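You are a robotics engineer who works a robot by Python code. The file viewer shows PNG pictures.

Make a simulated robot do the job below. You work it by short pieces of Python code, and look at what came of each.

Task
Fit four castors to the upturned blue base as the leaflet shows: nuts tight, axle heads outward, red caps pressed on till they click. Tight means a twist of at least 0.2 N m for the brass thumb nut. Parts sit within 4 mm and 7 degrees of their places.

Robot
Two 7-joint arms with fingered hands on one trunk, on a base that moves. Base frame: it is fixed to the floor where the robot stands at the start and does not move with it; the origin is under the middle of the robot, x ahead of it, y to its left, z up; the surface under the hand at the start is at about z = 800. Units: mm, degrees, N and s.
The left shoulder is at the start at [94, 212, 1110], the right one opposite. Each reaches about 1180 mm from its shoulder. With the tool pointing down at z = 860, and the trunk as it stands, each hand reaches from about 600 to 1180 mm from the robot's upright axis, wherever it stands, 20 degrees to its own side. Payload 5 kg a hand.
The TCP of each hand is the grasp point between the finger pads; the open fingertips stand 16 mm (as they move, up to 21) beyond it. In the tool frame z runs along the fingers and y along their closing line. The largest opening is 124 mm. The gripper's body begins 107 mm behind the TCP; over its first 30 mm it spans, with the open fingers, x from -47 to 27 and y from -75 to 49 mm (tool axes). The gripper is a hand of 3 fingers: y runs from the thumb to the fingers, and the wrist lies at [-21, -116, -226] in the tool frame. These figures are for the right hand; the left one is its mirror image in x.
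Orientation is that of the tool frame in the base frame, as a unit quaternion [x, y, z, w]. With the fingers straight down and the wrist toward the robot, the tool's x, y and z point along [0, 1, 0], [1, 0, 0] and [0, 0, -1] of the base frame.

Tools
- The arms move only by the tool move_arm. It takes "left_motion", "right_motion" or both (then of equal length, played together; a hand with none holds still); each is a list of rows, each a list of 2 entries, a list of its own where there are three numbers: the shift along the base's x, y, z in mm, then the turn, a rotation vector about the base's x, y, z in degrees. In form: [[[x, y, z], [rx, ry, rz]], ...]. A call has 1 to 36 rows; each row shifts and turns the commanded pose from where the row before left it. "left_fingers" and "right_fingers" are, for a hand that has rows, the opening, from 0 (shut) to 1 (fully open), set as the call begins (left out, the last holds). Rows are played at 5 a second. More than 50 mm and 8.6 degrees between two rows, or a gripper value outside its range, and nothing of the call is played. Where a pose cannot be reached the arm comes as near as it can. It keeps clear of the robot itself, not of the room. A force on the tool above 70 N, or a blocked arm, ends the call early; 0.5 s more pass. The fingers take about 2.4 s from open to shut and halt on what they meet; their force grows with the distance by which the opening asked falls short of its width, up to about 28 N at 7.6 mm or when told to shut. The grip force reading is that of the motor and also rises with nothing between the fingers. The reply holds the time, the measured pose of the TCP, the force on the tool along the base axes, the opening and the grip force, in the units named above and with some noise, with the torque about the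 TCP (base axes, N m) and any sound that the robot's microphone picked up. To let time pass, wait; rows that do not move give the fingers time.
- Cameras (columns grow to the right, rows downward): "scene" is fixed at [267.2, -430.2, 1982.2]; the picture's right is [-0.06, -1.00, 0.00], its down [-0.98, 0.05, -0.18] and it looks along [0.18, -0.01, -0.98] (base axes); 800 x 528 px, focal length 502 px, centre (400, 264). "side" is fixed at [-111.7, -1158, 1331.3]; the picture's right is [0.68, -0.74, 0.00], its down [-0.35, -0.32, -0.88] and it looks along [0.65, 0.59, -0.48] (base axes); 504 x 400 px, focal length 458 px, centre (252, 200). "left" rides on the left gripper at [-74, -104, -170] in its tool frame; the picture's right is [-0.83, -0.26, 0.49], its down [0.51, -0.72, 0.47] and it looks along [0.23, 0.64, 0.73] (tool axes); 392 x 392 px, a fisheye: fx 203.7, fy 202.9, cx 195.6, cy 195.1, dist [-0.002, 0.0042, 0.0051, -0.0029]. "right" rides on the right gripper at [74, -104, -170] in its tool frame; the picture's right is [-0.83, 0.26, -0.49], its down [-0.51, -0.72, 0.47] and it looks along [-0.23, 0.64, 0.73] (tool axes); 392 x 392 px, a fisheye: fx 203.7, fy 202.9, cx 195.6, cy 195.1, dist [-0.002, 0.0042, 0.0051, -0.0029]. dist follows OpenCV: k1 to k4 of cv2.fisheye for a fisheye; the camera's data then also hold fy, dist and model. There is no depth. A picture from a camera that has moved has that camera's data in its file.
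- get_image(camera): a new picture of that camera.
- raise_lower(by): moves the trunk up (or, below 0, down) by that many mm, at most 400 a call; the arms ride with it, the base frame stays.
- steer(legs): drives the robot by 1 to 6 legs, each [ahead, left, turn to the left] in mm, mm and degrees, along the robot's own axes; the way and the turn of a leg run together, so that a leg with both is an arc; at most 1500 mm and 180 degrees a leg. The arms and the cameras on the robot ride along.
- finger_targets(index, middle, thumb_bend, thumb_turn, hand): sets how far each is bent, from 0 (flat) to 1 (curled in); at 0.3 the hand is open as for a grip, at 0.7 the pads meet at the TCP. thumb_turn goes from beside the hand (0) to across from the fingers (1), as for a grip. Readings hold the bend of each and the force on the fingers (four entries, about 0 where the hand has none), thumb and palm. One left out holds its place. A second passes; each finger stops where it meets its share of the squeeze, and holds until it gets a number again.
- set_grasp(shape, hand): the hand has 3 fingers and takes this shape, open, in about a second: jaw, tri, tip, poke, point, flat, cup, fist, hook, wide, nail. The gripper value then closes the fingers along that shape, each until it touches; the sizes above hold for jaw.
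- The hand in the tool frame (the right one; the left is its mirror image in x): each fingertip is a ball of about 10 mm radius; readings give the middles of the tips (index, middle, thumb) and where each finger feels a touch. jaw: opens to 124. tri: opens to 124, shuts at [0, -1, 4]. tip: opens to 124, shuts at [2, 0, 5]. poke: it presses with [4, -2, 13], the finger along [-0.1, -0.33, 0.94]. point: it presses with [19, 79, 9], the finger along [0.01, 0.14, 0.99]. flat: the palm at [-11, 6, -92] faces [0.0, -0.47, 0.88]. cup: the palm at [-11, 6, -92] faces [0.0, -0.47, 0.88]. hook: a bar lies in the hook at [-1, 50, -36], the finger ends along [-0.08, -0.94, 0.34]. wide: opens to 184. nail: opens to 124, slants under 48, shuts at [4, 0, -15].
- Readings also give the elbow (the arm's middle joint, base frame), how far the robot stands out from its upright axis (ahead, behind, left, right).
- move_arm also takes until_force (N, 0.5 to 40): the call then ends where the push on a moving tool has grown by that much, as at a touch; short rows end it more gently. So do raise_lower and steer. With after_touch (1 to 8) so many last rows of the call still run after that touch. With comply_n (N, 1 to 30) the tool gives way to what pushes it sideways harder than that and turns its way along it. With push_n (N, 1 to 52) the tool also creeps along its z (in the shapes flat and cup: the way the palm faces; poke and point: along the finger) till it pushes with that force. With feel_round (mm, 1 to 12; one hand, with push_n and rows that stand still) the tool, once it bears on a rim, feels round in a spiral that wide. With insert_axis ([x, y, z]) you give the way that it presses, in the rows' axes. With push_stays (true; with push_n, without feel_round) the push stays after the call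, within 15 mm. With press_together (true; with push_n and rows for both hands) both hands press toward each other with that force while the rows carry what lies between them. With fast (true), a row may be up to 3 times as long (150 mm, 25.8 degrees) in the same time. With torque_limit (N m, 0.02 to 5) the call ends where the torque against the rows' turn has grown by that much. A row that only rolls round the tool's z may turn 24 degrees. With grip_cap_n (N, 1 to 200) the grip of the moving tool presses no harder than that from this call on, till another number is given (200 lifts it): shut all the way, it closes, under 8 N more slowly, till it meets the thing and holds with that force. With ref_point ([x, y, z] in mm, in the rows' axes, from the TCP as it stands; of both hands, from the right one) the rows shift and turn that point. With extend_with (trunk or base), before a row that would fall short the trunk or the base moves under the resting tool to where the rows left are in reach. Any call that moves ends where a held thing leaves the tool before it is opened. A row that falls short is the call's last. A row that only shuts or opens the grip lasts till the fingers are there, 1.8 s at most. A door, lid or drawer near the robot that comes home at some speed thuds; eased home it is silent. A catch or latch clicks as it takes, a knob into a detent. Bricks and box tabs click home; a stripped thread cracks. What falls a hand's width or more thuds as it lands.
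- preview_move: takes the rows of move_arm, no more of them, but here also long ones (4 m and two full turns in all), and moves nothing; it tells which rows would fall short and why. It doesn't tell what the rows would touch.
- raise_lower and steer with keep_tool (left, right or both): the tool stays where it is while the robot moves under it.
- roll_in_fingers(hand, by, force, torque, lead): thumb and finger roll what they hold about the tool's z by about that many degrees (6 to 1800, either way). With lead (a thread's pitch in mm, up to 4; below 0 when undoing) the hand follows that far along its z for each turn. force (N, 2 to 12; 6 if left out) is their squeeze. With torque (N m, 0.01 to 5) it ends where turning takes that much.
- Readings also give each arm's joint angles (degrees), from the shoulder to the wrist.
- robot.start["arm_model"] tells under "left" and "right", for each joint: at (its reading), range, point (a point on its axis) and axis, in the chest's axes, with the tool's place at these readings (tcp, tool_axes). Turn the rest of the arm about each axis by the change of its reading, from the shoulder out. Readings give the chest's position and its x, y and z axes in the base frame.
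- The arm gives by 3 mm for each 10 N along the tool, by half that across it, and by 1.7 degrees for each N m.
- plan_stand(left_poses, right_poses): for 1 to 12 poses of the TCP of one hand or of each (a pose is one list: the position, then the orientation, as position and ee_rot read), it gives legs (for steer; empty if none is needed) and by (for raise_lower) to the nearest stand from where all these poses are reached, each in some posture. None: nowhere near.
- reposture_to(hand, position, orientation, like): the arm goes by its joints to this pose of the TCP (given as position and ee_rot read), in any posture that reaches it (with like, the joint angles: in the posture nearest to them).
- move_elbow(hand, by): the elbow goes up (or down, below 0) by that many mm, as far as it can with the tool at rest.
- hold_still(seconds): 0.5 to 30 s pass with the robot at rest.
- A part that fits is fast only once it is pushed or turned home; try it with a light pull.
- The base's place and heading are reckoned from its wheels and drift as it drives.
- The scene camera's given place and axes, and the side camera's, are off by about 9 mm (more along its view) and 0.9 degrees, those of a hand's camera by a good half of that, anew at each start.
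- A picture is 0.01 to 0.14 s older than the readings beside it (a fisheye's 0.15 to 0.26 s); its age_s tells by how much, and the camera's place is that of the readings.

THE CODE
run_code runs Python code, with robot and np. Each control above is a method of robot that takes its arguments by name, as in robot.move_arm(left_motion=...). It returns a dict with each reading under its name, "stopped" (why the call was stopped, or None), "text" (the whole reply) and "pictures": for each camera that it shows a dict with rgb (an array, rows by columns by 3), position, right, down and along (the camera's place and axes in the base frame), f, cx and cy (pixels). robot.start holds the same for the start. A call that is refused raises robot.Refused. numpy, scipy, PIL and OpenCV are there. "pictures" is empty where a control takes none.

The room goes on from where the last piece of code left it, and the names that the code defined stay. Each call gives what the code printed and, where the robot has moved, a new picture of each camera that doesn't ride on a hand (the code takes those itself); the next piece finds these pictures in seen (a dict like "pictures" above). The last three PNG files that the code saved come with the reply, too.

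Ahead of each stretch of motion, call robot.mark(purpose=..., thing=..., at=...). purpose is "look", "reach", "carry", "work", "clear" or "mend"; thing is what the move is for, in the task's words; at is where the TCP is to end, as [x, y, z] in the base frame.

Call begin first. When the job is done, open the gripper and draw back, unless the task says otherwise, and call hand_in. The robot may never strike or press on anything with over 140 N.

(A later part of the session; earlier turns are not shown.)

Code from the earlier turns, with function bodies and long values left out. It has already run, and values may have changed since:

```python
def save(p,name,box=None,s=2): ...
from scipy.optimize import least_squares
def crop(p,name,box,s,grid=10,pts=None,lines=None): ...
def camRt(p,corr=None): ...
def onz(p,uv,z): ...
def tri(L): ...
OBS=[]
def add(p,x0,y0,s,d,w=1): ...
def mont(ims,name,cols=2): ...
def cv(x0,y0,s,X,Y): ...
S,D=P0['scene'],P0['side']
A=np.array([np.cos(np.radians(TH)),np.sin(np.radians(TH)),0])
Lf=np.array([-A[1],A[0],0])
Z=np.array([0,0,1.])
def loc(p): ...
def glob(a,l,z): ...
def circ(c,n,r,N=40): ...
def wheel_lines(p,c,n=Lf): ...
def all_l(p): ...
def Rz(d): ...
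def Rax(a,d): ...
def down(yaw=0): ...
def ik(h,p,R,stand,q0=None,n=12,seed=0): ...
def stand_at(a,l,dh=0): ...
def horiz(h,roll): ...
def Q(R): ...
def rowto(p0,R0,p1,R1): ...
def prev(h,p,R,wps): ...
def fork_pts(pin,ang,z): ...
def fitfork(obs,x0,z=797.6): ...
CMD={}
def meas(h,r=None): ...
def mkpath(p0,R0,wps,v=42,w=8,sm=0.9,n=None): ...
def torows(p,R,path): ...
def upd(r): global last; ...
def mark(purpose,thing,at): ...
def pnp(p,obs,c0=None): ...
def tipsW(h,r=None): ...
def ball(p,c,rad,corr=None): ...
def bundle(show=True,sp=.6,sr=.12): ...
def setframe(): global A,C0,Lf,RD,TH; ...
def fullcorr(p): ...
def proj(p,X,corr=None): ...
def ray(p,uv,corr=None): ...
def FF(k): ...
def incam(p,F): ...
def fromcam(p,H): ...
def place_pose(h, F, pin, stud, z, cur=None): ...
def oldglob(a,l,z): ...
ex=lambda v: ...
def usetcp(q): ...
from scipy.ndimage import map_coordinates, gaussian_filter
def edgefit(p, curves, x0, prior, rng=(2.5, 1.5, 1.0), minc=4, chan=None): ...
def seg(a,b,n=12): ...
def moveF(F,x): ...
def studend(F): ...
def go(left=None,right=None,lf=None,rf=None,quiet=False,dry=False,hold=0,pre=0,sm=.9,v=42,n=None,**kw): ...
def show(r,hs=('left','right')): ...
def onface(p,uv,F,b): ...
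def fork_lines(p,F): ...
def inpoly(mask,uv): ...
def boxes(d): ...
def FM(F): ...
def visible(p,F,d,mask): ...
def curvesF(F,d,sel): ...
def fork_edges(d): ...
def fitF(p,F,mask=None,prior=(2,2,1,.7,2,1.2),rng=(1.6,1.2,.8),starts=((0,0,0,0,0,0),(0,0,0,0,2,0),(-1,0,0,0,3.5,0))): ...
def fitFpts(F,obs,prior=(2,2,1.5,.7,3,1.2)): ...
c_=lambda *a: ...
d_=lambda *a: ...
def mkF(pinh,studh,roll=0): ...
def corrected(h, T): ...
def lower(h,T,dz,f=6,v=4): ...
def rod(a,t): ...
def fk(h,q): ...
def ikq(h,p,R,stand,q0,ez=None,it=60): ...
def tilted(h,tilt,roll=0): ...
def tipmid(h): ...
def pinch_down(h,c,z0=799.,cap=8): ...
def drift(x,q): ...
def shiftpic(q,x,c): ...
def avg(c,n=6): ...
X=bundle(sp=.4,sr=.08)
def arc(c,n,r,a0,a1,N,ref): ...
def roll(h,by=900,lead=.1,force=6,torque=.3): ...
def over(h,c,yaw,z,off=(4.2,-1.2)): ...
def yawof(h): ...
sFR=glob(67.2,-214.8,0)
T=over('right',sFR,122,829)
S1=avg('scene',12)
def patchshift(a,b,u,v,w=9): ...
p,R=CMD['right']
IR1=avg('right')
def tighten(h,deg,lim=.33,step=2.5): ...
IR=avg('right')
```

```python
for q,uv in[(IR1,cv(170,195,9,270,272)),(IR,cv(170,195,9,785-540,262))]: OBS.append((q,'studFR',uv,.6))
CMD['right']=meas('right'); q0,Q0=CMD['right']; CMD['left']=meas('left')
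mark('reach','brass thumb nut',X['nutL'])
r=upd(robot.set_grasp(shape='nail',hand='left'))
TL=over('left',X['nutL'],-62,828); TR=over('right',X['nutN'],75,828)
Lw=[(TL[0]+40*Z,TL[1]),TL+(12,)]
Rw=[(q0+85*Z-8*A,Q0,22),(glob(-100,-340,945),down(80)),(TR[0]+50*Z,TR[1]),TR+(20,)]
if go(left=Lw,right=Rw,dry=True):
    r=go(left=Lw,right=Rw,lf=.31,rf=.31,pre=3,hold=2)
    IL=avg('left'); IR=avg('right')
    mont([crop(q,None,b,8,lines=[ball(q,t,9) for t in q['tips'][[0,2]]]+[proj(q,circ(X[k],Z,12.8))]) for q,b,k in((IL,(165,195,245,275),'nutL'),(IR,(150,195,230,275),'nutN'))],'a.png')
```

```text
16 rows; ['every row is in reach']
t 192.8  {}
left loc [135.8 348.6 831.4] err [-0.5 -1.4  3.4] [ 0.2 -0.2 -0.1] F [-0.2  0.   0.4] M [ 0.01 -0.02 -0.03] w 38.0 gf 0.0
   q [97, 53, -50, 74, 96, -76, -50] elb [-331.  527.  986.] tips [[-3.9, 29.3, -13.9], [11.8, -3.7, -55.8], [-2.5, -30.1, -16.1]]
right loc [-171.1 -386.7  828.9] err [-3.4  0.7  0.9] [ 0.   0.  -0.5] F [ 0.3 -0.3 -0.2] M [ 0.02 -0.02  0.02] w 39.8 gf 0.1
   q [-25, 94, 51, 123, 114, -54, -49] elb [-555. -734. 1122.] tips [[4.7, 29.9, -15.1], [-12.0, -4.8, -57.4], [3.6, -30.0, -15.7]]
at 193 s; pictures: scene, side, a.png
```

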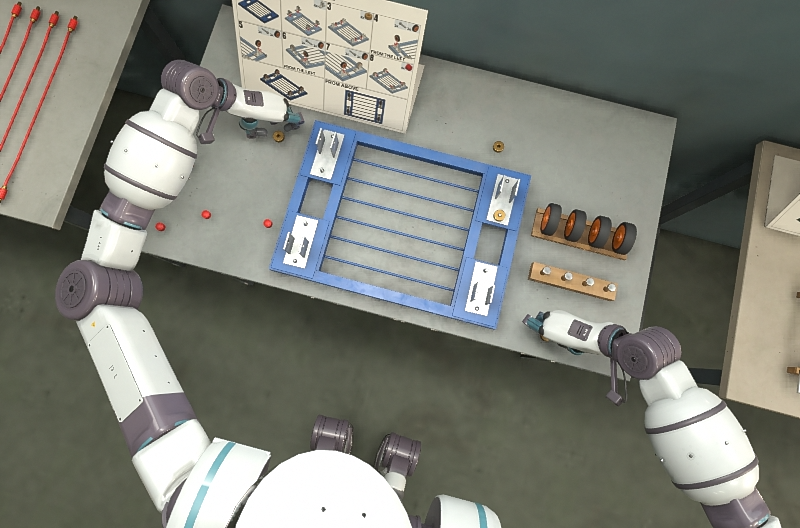

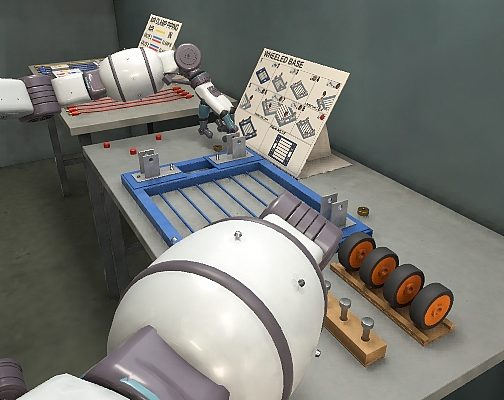

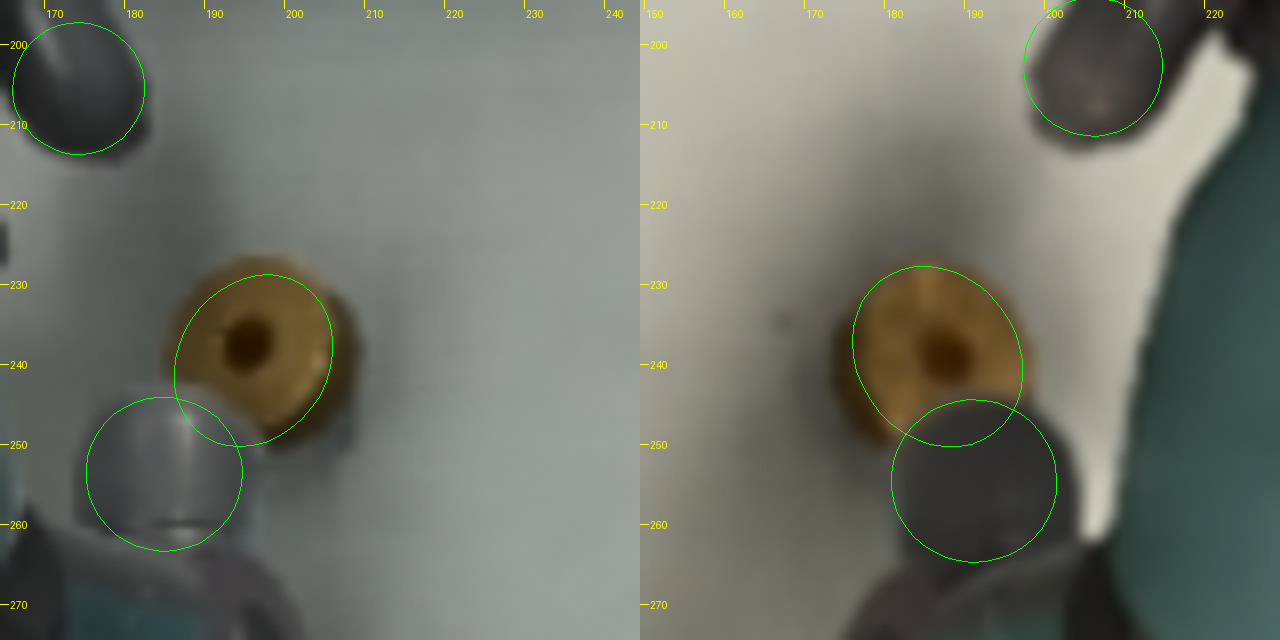

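```python
uL=cv(165,195,8,247,343); uR=cv(150,195,8,946-640,356)
OBS.append((IL,'nutL',uL,1)); OBS.append((IR,'nutN',uR,1))
cL=onz(IL,uL,812.7); cR=onz(IR,uR,812.7); print(loc(cL),loc(cR))
for h in('left','right'): CMD[h]=meas(h)
r=pinch_down('left',cL,z0=798)
mark('reach','brass thumb nut',cR)
r=pinch_down('right',cR,z0=798)
IL_g=avg('left'); IR_g=avg('right')
mont([crop(q,None,b,8,lines=[ball(q,t,9) for t in q['tips'][[0,2]]]+[proj(q,circ(k,Z,12.8))]) for q,b,k in((IL_g,(145,195,225,275),cL),(IR_g,(160,195,240,275),cR))],'a.png')
```

```text
[133.21 346.62 812.7 ] [-171.  -387.3  812.7]
t 195.2  {}
left loc [136.2 348.4 795.5] err [0. 0. 0.] [0. 0. 0.] F [ 0.7 -0.   1.8] M [-0.05 -0.02  0.03] w 38.2 gf 0.0
   q [94, 52, -50, 73, 96, -74, -51] elb [-336.  526.  968.] tips [[-4.4, 28.8, -15.3], [11.8, -3.7, -55.8], [-2.5, -30.1, -16.1]] ff [2.1, 0.1, 0.1, 0.1, 0.1, 0.0] touch [[-9.4, 23.8, -3.8], None, None]
t 197.7  {}
left loc [134.9 348.4 794.2] err [0. 0. 0.] [0. 0. 0.] F [0.5 0.2 3.4] M [-0.02  0.03 -0.01] w 21.8 gf 8.1
   q [94, 52, -50, 73, 96, -74, -51] elb [-337.  523.  970.] tips [[-5.2, 19.3, -14.6], [12.2, -2.4, -71.3], [-3.5, -23.0, -16.6]] ff [10.7, 0.0, 0.0, 0.1, 8.7, 0.1] touch [[-5.5, 11.7, -13.1], None, [-2.2, -15.2, -16.8]]
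t 200.4  {}
right loc [-167.2 -388.7  796.5] err [0. 0. 0.] [0. 0. 0.] F [-0.1  0.1  1.4] M [0.09 0.04 0.01] w 39.0 gf 0.0
   q [-27, 95, 48, 122, 114, -50, -51] elb [-543. -737. 1123.] tips [[4.1, 29.2, -14.6], [-12.0, -4.8, -57.4], [3.6, -30.0, -15.7]] ff [4.5, 0.0, 0.0, 0.0, 0.0, 0.0] touch [[9.1, 24.0, -4.4], None, None]
t 202.8  {}
right loc [-167.  -388.6  796. ] err [0. 0. 0.] [0. 0. 0.] F [-1.1 -0.3  2.9] M [ 0.02  0.04 -0.01] w 19.5 gf 7.7
   q [-27, 95, 48, 122, 114, -50, -51] elb [-545. -733. 1122.] tips [[5.3, 18.4, -14.5], [-12.1, -4.2, -69.4], [2.9, -23.2, -17.5]] ff [9.5, 0.1, 0.0, 0.0, 7.8, 0.1] touch [[7.3, 11.0, -12.6], None, [2.0, -13.7, -16.6]]
at 203 s; pictures: scene, side, a.png
```

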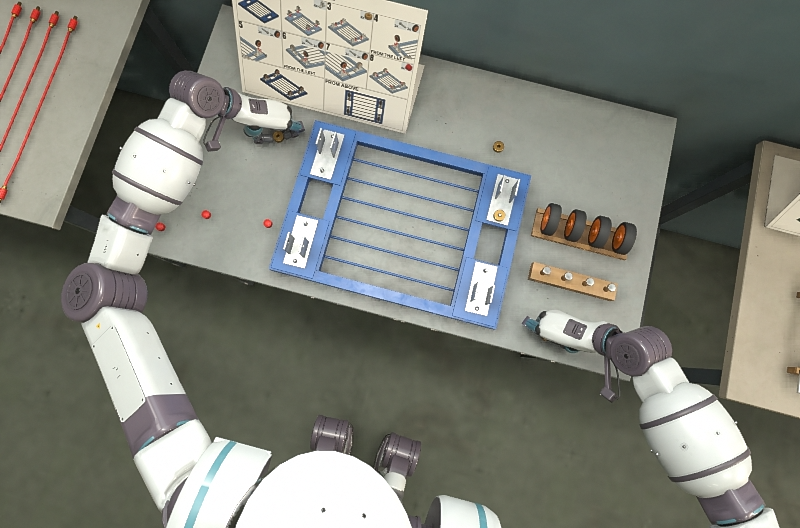

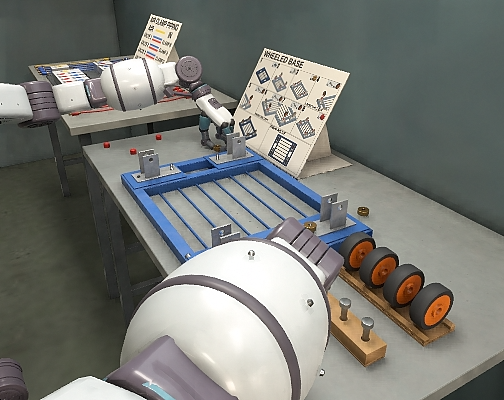

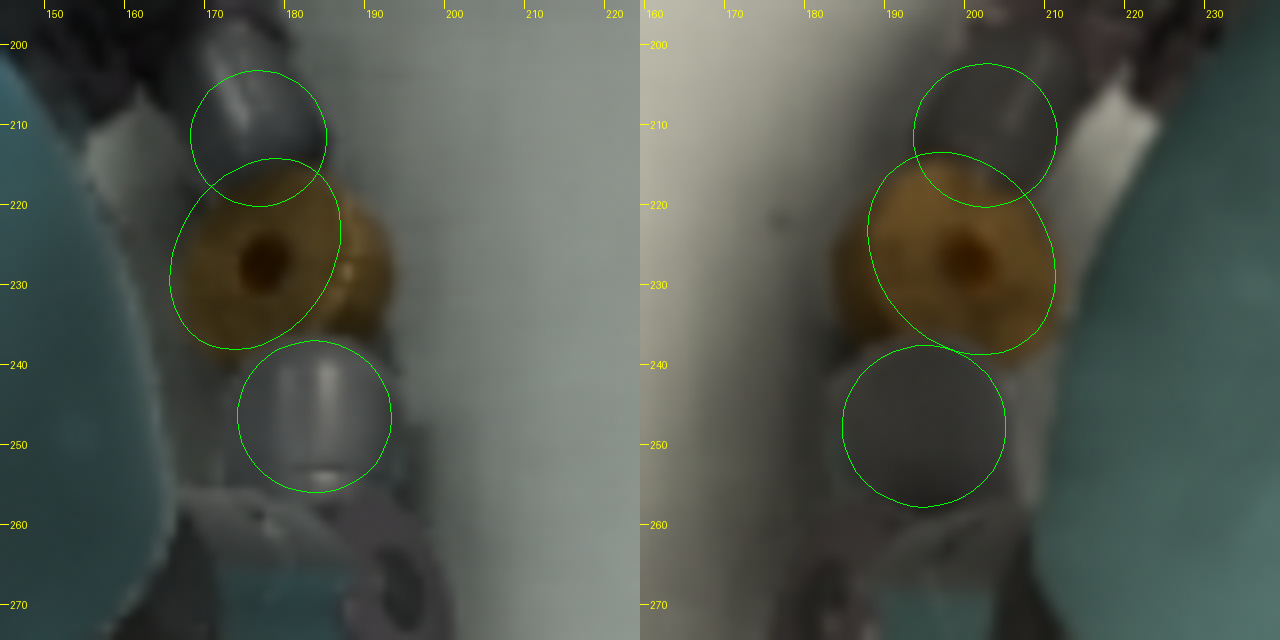

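```python
for h in('left','right'): CMD[h]=meas(h)
p0,R0=CMD['left']; q0,Q0=CMD['right']
TL=over('left',X['studNL'],-62,872,(3,-1.5)); TR=over('right',X['studNR'],100,872,(3,-1.5))
Lw=[(p0+24*Z,R0,8),(glob(90,345,900),R0,30),(TL[0]+42*Z+10*A,TL[1]),TL+(16,)]
Rw=[(q0+24*Z,Q0,8),(glob(-150,-375,905),down(82),30),(TR[0]+45*Z+8*A,TR[1]),TR+(16,)]
if go(left=Lw,right=Rw,dry=True):
    mark('carry','brass thumb nuts',TL[0]-40*Z)
    r=go(left=Lw,right=Rw,hold=2)
    IL=avg('left'); IR=avg('right')
    mont([crop(q,None,b,10,pts=[proj(q,X[k])]) for q,b,k in((IL,(155,205,225,265),'studNL'),(IR,(155,205,225,265),'studNR'))],'a.png')
```

```text
16 rows; ['every row is in reach']
t 206.5  {}
left loc [-62.7 216.4 870.7] err [ 0.7  0.5 -1.3] [-0.2 -0.1  0. ] F [-0.1 -0.2 -0.3] M [-0.03 -0.01 -0.01] w 21.6 gf 8.0
   q [88, 68, -48, 117, 94, -67, -20] elb [-441.  598. 1002.] tips [[-5.2, 19.3, -14.6], [12.2, -2.4, -71.3], [-3.5, -23.0, -16.6]] ff [7.4, 0.0, 0.0, 0.0, 7.2, 0.0] touch [[-4.1, 11.2, -14.4], None, [-2.8, -14.8, -17.3]]
right loc [ -64.2 -212.6  869.4] err [ 0.1 -0.3 -2.6] [-0.  -0.5 -0.3] F [ 0.  -0.3  0. ] M [0.   0.   0.01] w 18.9 gf 8.0
   q [-32, 126, 58, 109, 133, -53, -65] elb [-326. -628. 1212.] tips [[4.8, 17.3, -13.9], [-12.1, -3.6, -70.8], [2.4, -22.1, -17.1]] ff [7.4, 0.0, 0.0, 0.0, 7.4, 0.0] touch [[5.3, 11.1, -15.2], None, [2.9, -14.4, -17.3]]
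at 207 s; pictures: scene, side, a.png
```

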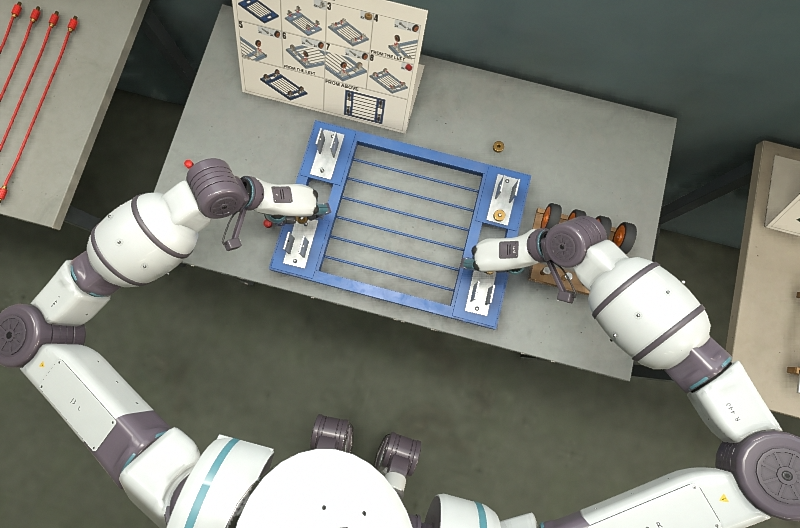

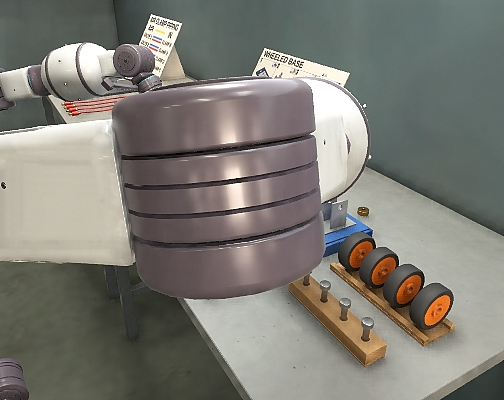

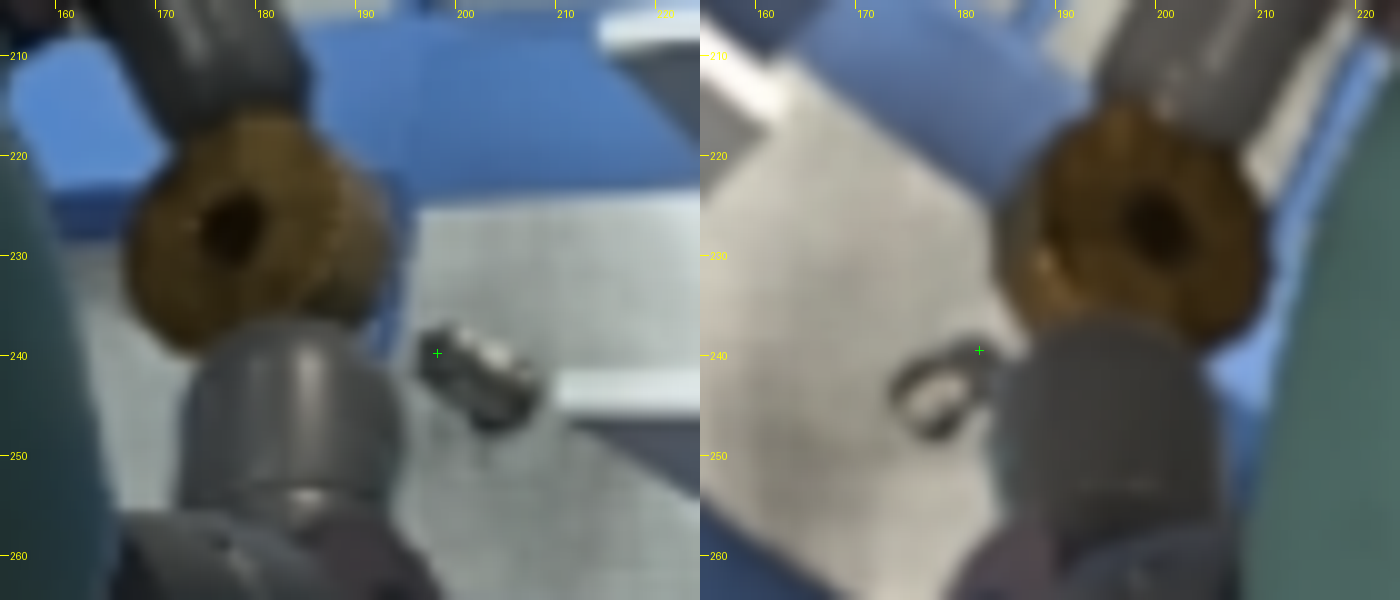

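```python
def nut_target(h,q,unut,ustud,dz,zs=847.3):
    p,R=q['tcp']; n=onz(q,np.array(unut),p[2]+dz); s=onz(q,np.array(ustud),zs); print(h,'nut',loc(n),R.T@(n-p),'stud',loc(s))
    d=(s-n)*[1,1,0]; return (p+d+(849-p[2])*Z,R),s
TL,sL=nut_target('left',IL,(177.7,227.4),(199,240.2),17.8); TR,sR=nut_target('right',IR,(200.2,227.2),(181.7,241),16.5)
OBS.append((IL,'studNL',np.array([199,240.2]),.8)); OBS.append((IR,'studNR',np.array([181.7,241]),.8))
for h in('left','right'): CMD[h]=meas(h)
r=go(left=[TL],right=[TR],v=10,sm=0,hold=1)
r=lower('left',TL,20,f=3,v=2.5)
r=lower('right',TR,20,f=3,v=2.5)
IL=avg('left'); IR=avg('right')
mont([crop(q,None,b,9,pts=[proj(q,k),proj(q,tipmid(q['cam']))]) for q,b,k in((IL,(150,200,220,260),sL),(IR,(165,200,235,260),sR))],'a.png')
```

```text
left nut [-66.   215.92 888.5 ] [ -3.15  -1.11 -17.8 ] stud [-67.81 216.15 847.3 ]
right nut [ -67.83 -214.03  885.9 ] [  3.64  -0.82 -16.53] stud [ -66.97 -216.25  847.3 ]
t 207.7  {}
left loc [-64.9 217.4 849.5] err [-0.4  0.8  0.5] [ 0.1  0.  -0. ] F [-0.7 -0.2 -0.1] M [ 0.02 -0.   -0.01] w 21.6 gf 8.2
   q [87, 68, -49, 117, 93, -65, -21] elb [-446.  597. 1003.] tips [[-5.2, 19.3, -14.6], [12.2, -2.4, -71.3], [-3.5, -23.0, -16.6]] ff [7.2, 0.1, 0.1, 0.0, 7.2, 0.0] touch [[-4.0, 11.2, -15.0], None, [-1.9, -15.4, -16.8]]
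right loc [ -64.6 -215.5  847.9] err [-1.2 -0.7 -1.1] [0.1 0.  0. ] F [-1.5  0.1 -0.3] M [ 0.01 -0.04 -0.01] w 18.9 gf 7.2
   q [-34, 126, 58, 109, 133, -52, -66] elb [-322. -628. 1203.] tips [[4.8, 17.3, -13.9], [-12.1, -3.6, -70.8], [2.4, -22.1, -17.1]] ff [7.4, 0.1, 0.0, 0.0, 7.4, 0.0] touch [[5.2, 10.9, -15.3], None, [2.7, -14.1, -17.1]]
t 209.9 STOP stopped in row 9 (left hand): the force on the tool changed by as much as was asked; the commanded pose now lies on the row's line, as far along as th {}
left loc [-63.5 215.7 833.2] err [0. 0. 0.] [0. 0. 0.] F [ 2.  -0.9 -1.4] M [0.03 0.02 0.  ] w 21.4 gf 7.0
   q [86, 68, -50, 117, 92, -64, -22] elb [-447.  597.  997.] tips [[-5.1, 19.9, -15.3], [12.2, -2.4, -71.3], [-2.9, -22.4, -16.1]] ff [6.7, 0.0, 0.0, 0.0, 4.1, 0.0] touch [[-4.2, 13.5, -15.1], None, [-1.0, -13.6, -16.1]]
t 212.3 STOP stopped in row 9 (right hand): the force on the tool changed by as much as was asked; the commanded pose now lies on the row's line, as far along as t {}
right loc [ -62.7 -213.4  833.6] err [0. 0. 0.] [0. 0. 0.] F [-0.7  1.4  1.5] M [-0.04  0.02 -0.03] w 18.8 gf 8.0
   q [-35, 127, 58, 108, 132, -51, -67] elb [-314. -626. 1197.] tips [[5.1, 17.8, -13.8], [-12.1, -3.6, -70.8], [3.6, -22.8, -16.4]] ff [7.5, 0.0, 0.0, 0.1, 6.6, 0.1] touch [[4.4, 10.8, -14.5], None, [2.9, -14.4, -16.6]]
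at 212 s; pictures: scene, side, a.png
```

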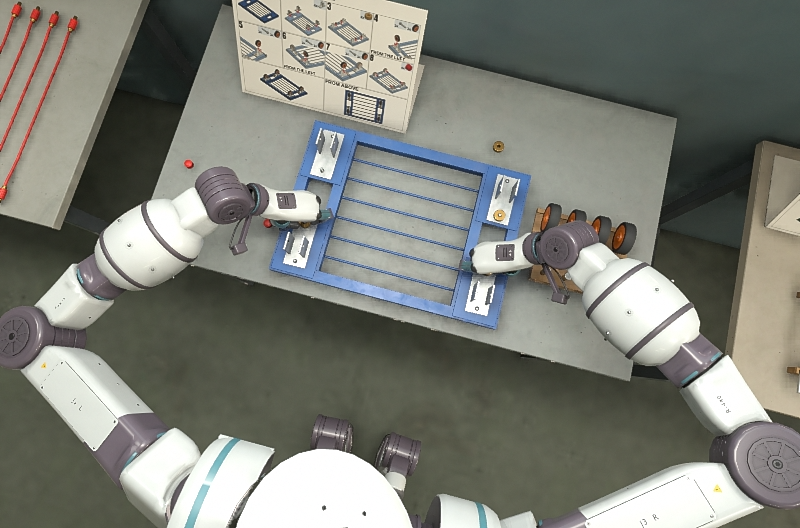

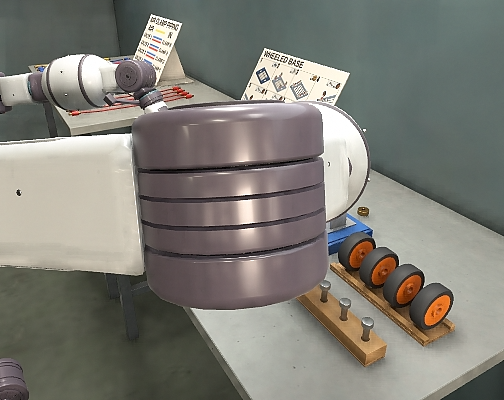

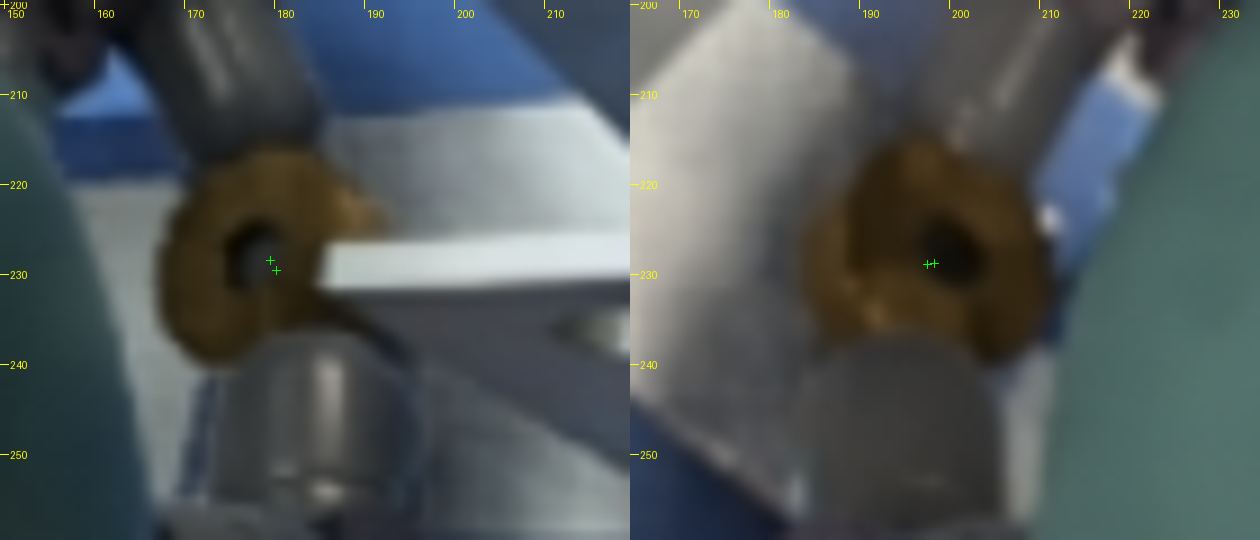

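```python
mark('work','brass thumb nut',CMD['left'][0]-5*Z)
r=roll('left',by=1500,lead=1.6)
if 'twist' not in str(r['stopped']):
    lead=float(np.clip((r['left_position'][2]-827.8)/0.8,0.1,1.6)); print('lead',lead)
    r=roll('left',by=700,lead=lead)
print(yawof('left'))
IL=avg('left')
mont([crop(IL,None,(140,190,220,270),8,pts=[proj(IL,sL),proj(IL,tipmid('left'))])],'a.png',1)
```

```text
t 271.6  {'fingers rolled': 1012.0, 'strokes': 30}
left loc [-64.4 215.3 830.1] err [0. 0. 0.] [0. 0. 0.] F [-0.3  0.4  0.3] M [-0.03  0.   -0.02] w 26.2 gf 0.2
   q [85, 68, -50, 117, 92, -63, -22] elb [-445.  597.  996.] tips [[-13.9, 23.0, -14.2], [12.5, -4.0, -62.3], [5.7, -23.7, -15.7]]
lead 1.6
t 322.4 STOP the twist at the wrist rose to the torque asked for {'fingers rolled': 551.0, 'strokes': 18}
left loc [-64.  213.  827.7] err [0. 0. 0.] [0. 0. 0.] F [ 1.4 -2.6  0.9] M [0.08 0.07 0.08] w 31.8 gf 0.0
   q [94, 48, -53, 96, 108, -112, -90] elb [-310.  497.  952.] tips [[-4.1, 24.8, -15.0], [12.6, -2.7, -70.7], [-2.5, -25.6, -17.5]] ff [2.3, 0.0, 0.0, 0.1, 0.0, 0.0] touch [[-17.0, 43.3, -65.3], None, None]
-142.59642897997333
at 322 s; pictures: scene, side, a.png
```

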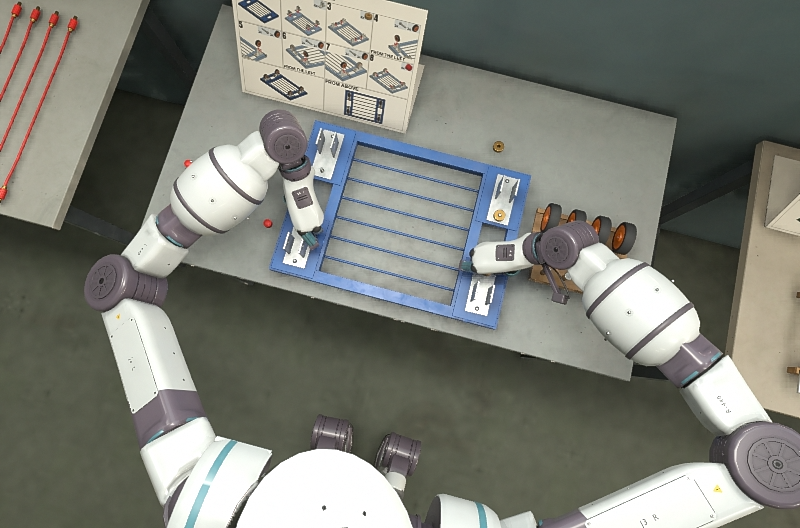

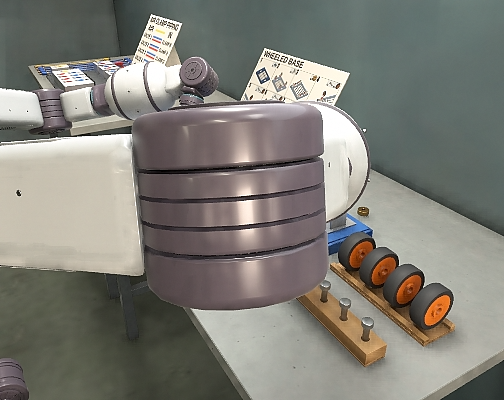

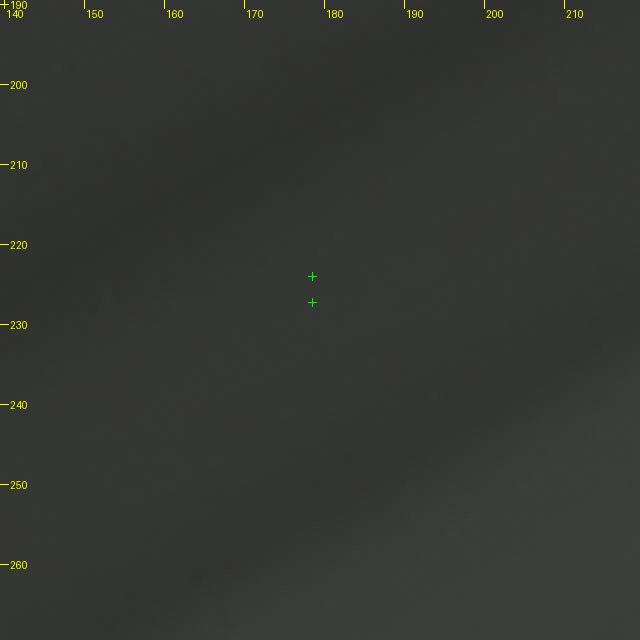

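```python
sNL=glob(-66.5,215,0); T=over('left',sNL,-66,828.3,(3.5,-.5))
r=go(left=[over('left',sNL,-120,830,(3.5,-.5)),T],lf=.29,hold=2,sm=0)
IL=avg('left'); print(loc(tipmid('left')))
mont([crop(IL,None,(150,195,220,260),9,pts=[proj(IL,tipmid('left'))])],'a.png',1)
```

```text
t 324.9  {}
left loc [-64.  215.5 828.8] err [-0.9 -0.5  0.5] [ 0.   0.3 -0.2] F [ 0.2 -0.  -0. ] M [0.   0.02 0.  ] w 37.1 gf 0.0
   q [84, 67, -48, 115, 94, -66, -27] elb [-439.  595.  988.] tips [[-4.0, 28.6, -15.7], [11.6, -4.1, -57.7], [-2.3, -29.5, -17.3]]
[-66.97 214.65 845.31]
at 325 s; pictures: scene, side, a.png
```

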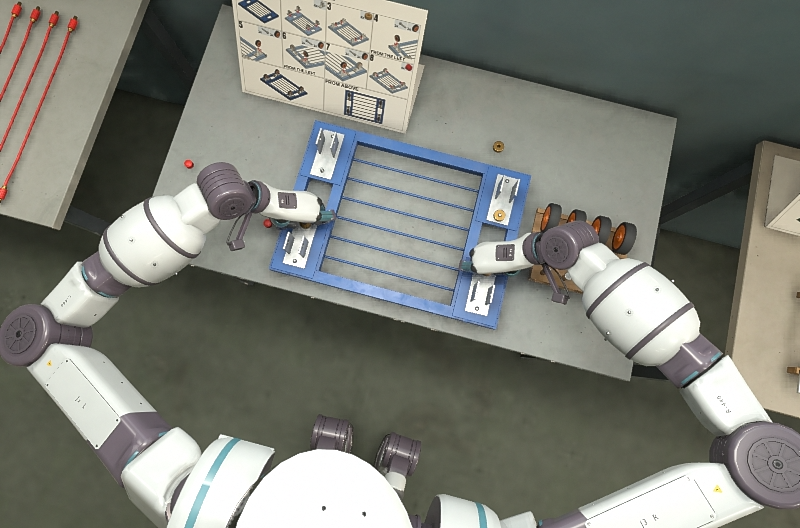

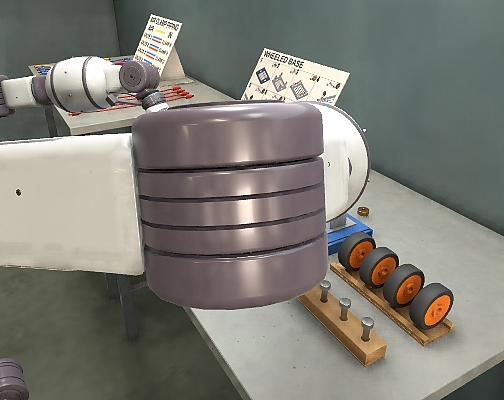

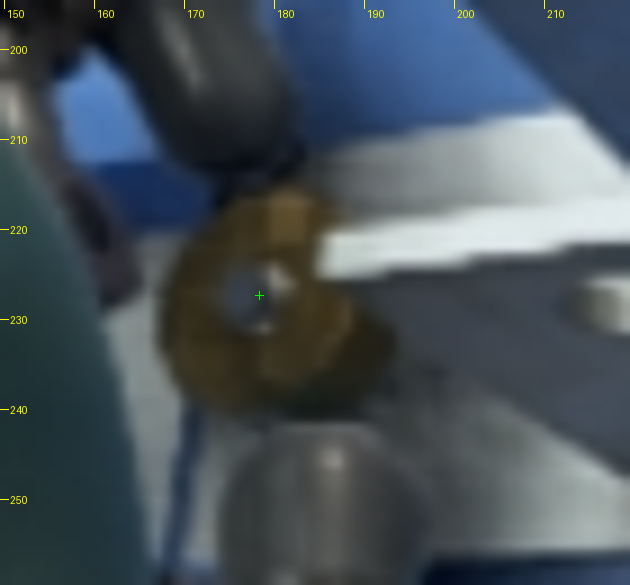

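```python
p,R=CMD['left']
r=go(left=[(p-1.6*Z,R)],lf=0,grip_cap_n=200,hold=4)
r=tighten('left',45,lim=.3)
```

```text
t 326.4  {}
left loc [-62.8 216.4 826. ] err [ 0.3  0.5 -0.7] [0.1 0.1 0.4] F [ 0.5 -0.8  1.1] M [-0.03  0.    0.1 ] w 22.0 gf 28.1
   q [84, 67, -48, 115, 94, -66, -26] elb [-444.  592.  989.] tips [[-4.8, 18.7, -16.4], [12.8, -4.0, -63.0], [-4.1, -20.8, -18.1]] ff [23.7, 0.0, 0.1, 0.0, 22.4, 0.0] touch [[-4.2, 14.0, -16.2], None, [-2.3, -14.6, -18.3]]
t 331.5  {}
left loc [-64.8 213.1 827.1] err [-0.8  0.1  0.4] [-0.2  0.1  0.4] F [-0.7 -0.   0.3] M [-0.08  0.02  0.29] w 18.9 gf 27.6
   q [90, 56, -49, 102, 109, -91, -69] elb [-367.  548.  961.] tips [[-5.7, 18.2, -15.1], [11.6, -2.0, -70.9], [-5.3, -20.7, -16.5]] ff [24.0, 0.0, 0.0, 0.0, 24.7, 0.0] touch [[-6.1, 11.5, -15.7], None, [-3.0, -13.9, -17.5]]
yaw -110.58608031626926
at 331 s; pictures: scene, side
```

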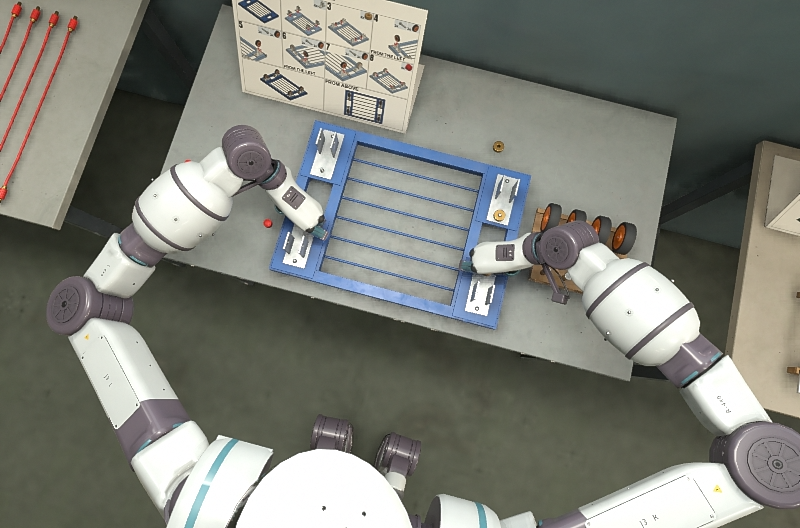

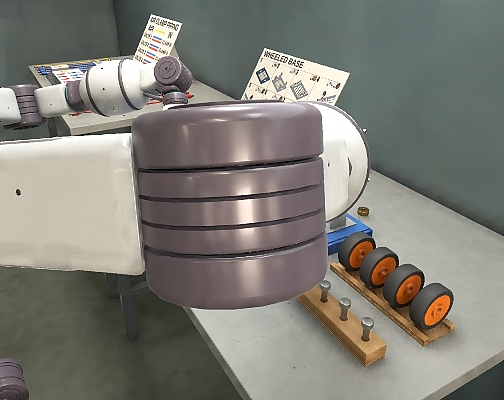

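```python
p0,R0=CMD['left']
mark('clear','brass thumb nut',glob(-110,400,960))
r=go(left=[(p0+90*Z+8*A,Rz(15)@R0,22),(glob(-110,400,960),down(-55))],lf=.3,pre=2,quiet=True)
mark('work','brass thumb nut',CMD['right'][0]-5*Z)
r=roll('right',by=1500,lead=1.8,torque=.1)
if not r['stopped']:
    lead=float(np.clip((r['right_position'][2]-828.3)/0.8,0.1,1.6)); print('lead',lead)
    r=roll('right',by=700,lead=lead,torque=.1)
print(yawof('right'))
IR=avg('right')
mont([crop(IR,None,(165,195,235,260),9,pts=[proj(IR,sR),proj(IR,tipmid('right'))])],'a.png',1)
```

```text
t 394.8  {'fingers rolled': 1012.0, 'strokes': 30}
right loc [ -63.5 -212.8  827.5] err [0. 0. 0.] [0. 0. 0.] F [-1.4 -0.2  0.2] M [-0.02  0.02 -0.04] w 28.0 gf 0.0
   q [-35, 127, 57, 108, 132, -50, -67] elb [-318. -626. 1195.] tips [[4.7, 22.8, -14.5], [-12.4, -3.4, -62.3], [3.8, -25.1, -16.7]]
lead 0.1
t 437.9 STOP the twist at the wrist rose to the torque asked for {'fingers rolled': 160.0, 'strokes': 6}
right loc [ -62.1 -214.3  829.2] err [0. 0. 0.] [0. 0. 0.] F [0.2 0.  1.1] M [-0.03 -0.05  0.01] w 49.6 gf 0.1
   q [-36, 128, 58, 107, 134, -54, -72] elb [-308. -618. 1193.] tips [[2.8, 35.8, -14.1], [-13.3, -3.8, -57.0], [1.7, -36.5, -14.8]] ff [0.1, 0.0, 0.0, 0.1, 1.4, 0.1] touch [None, None, [-2.4, -27.8, -3.5]]
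104.39996261675427
at 438 s; pictures: scene, side, a.png
```

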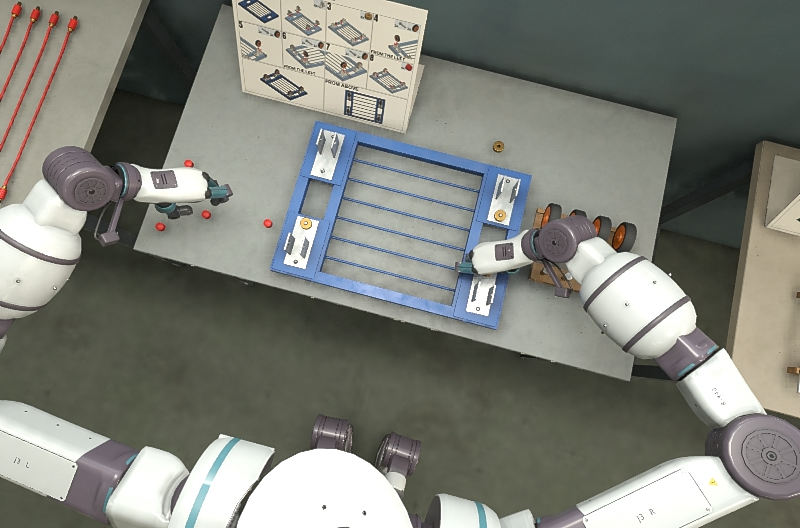

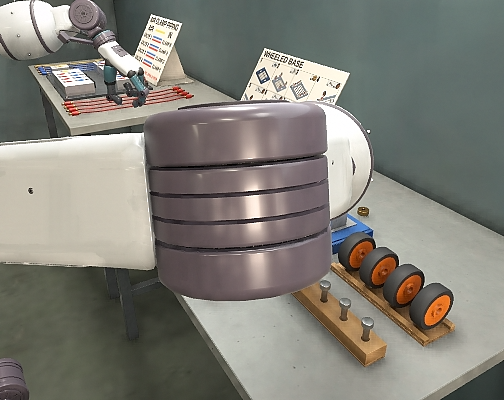

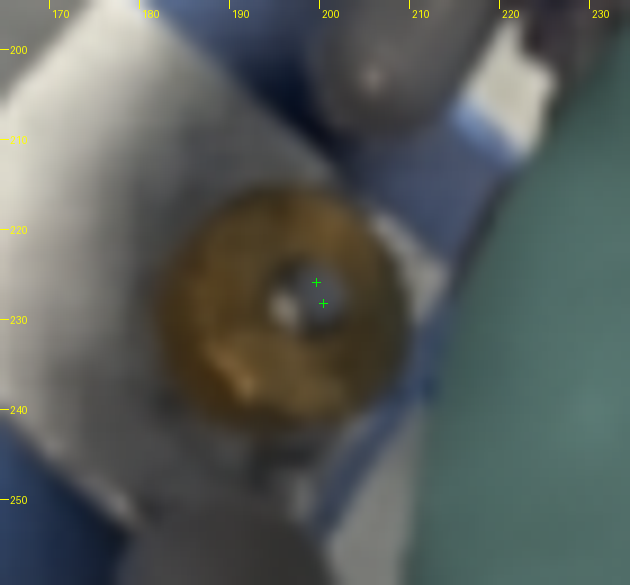

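```python
p,R=CMD['right']
r=go(right=[(p-0.6*Z-0.8*A,R)],rf=0,grip_cap_n=200,hold=5)
r=tighten('right',42,lim=.28)
```

```text
t 439.2  {}
right loc [ -64.5 -213.3  828.2] err [-1.6  1.  -0.4] [ 0.1  0.  -0. ] F [-0.2  1.2 -0. ] M [0.02 0.02 0.  ] w 38.8 gf 0.0
   q [-36, 128, 58, 107, 134, -54, -72] elb [-308. -618. 1195.] tips [[3.2, 31.5, -14.4], [-13.3, -3.8, -57.0], [3.5, -26.3, -17.5]] ff [1.0, 0.1, 0.1, 0.0, 0.0, 0.0] touch [[8.0, 26.0, -3.5], None, None]
t 440.9 STOP stopped in row 6 (right hand): the torque grew by the amount asked; the commanded pose is now the measured one {}
right loc [ -63.7 -216.4  828.8] err [0. 0. 0.] [0. 0. 0.] F [ 4.2 -6.3  2.6] M [0.31 0.08 0.07] w 24.8 gf 27.5
   q [-33, 126, 55, 110, 131, -46, -61] elb [-328. -630. 1198.] tips [[5.8, 19.1, -16.7], [-13.4, -2.4, -70.2], [1.5, -20.2, -16.7]] ff [15.5, 0.0, 0.0, 0.0, 22.9, 0.0] touch [[1.8, 11.9, -11.1], None, [3.6, -13.4, -18.1]]
yaw 92.88971933279767
at 441 s; pictures: scene, side
```

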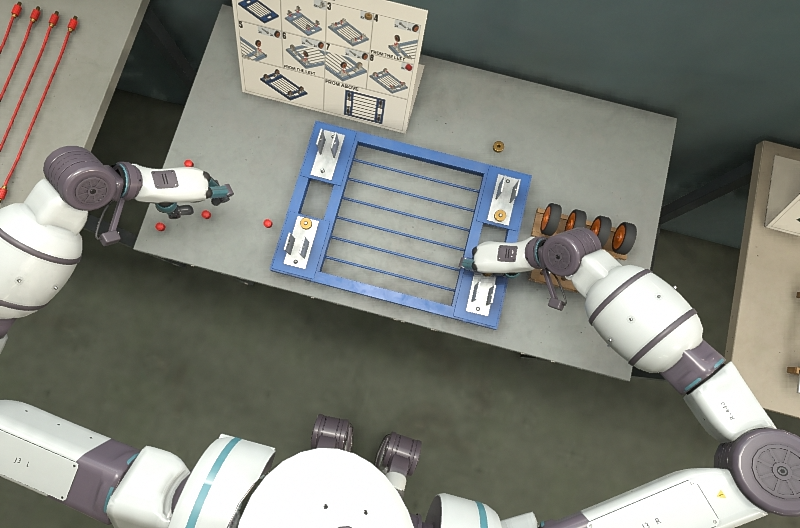

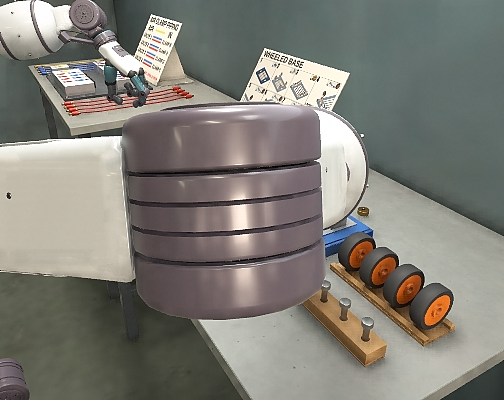

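```python
p,R=CMD['right']
r=go(right=[(p+0.4*A-0.8*Lf+0.2*Z,R)],hold=3)
IR=avg('right')
r=tighten('right',30,lim=.28)
IR2=avg('right')
mont([crop(q,None,(165,195,235,260),8,pts=[proj(q,sR)]) for q in(IR,IR2)],'a.png')
```

```text
t 441.9  {}
right loc [ -63.6 -216.4  828.9] err [-0.3  0.8 -0.1] [-0.  -0.   0.1] F [ 2.8 -5.5  2.8] M [0.25 0.04 0.04] w 22.9 gf 28.3
   q [-33, 126, 55, 110, 131, -46, -61] elb [-328. -630. 1198.] tips [[5.8, 19.1, -16.7], [-13.0, -3.2, -71.7], [1.5, -20.2, -16.7]] ff [17.8, 0.0, 0.1, 0.0, 23.1, 0.0] touch [[2.0, 12.1, -11.7], None, [3.6, -12.5, -17.3]]
t 446.3  {}
right loc [ -63.9 -218.2  828.4] err [-0.1  1.  -0.6] [0.6 0.2 0.5] F [ 2.  -4.6 -0.2] M [0.2  0.03 0.36] w 22.8 gf 27.9
   q [-20, 126, 38, 119, 112, -25, -20] elb [-357. -631. 1258.] tips [[5.2, 18.9, -17.7], [-13.0, -3.2, -71.7], [0.2, -21.0, -17.0]] ff [20.6, 0.0, 0.0, 0.0, 26.4, 0.0] touch [[2.5, 11.9, -10.0], None, [1.9, -13.9, -17.7]]
yaw 63.429643727364436
at 446 s; pictures: scene, side, a.png
```

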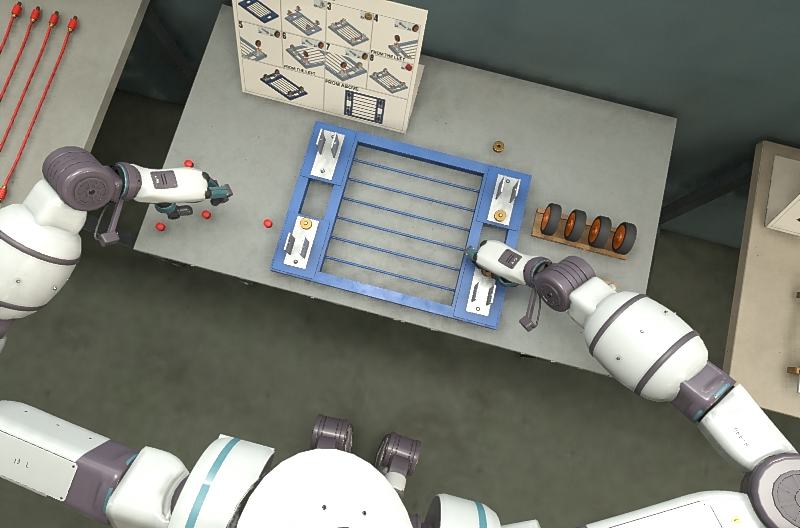

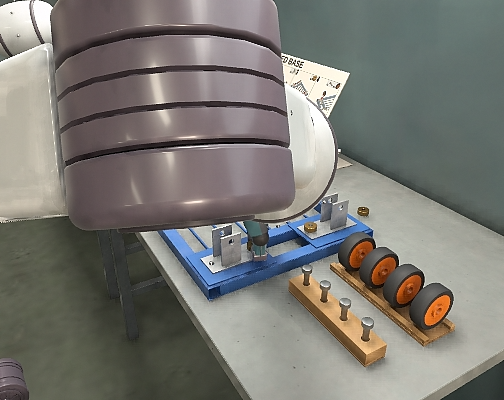

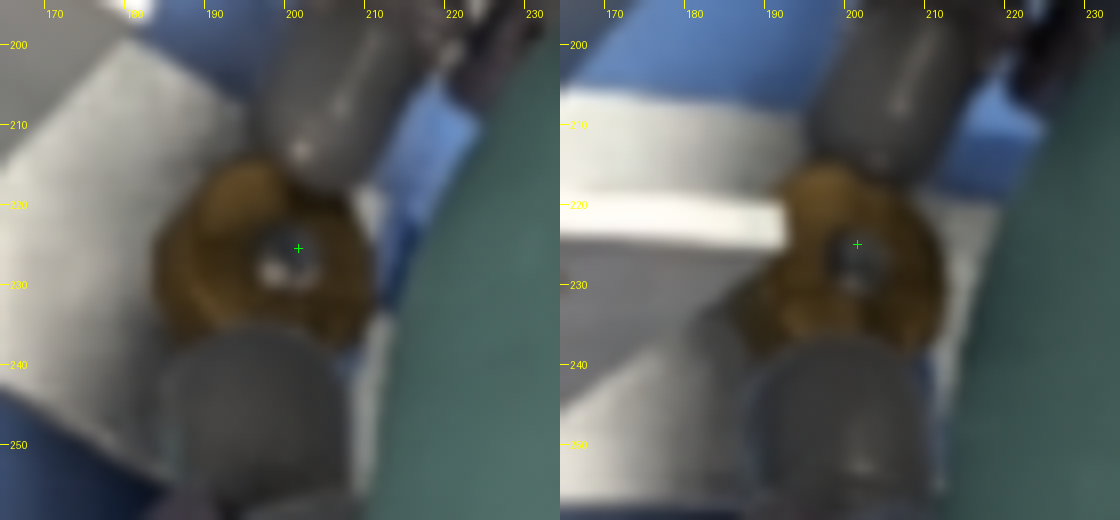

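```python
q0,Q0=CMD['right']
TR=over('right',X['nutR'],50,828)
Rw=[(q0+90*Z+6*A,Q0,22),(glob(215,-185,945),down(52)),(TR[0]+50*Z,TR[1]),TR+(20,)]
if go(right=Rw,dry=True):
    mark('reach','brass thumb nut',TR[0]-32*Z)
    r=go(right=Rw,rf=.31,pre=3,hold=2)
    IR=avg('right')
    mont([crop(IR,None,(150,195,230,275),8,lines=[proj(IR,circ(X['nutR'],Z,12.8))],pts=[proj(IR,X['nutR'])])],'a.png',1)
```

```text
17 rows; ['every row is in reach']
t 452.1  {}
right loc [ 250.  -177.2  826.9] err [-0.1  2.5 -1.1] [-0.3  0.4  0.1] F [-0.3 -0.1 -0.2] M [-0.   -0.02 -0.02] w 38.8 gf 0.1
   q [-58, 147, 88, 66, 102, -51, -22] elb [-195. -493. 1086.] tips [[3.3, 29.2, -14.7], [-13.4, -4.4, -57.7], [3.5, -30.1, -15.8]]
at 452 s; pictures: scene, side, a.png
```

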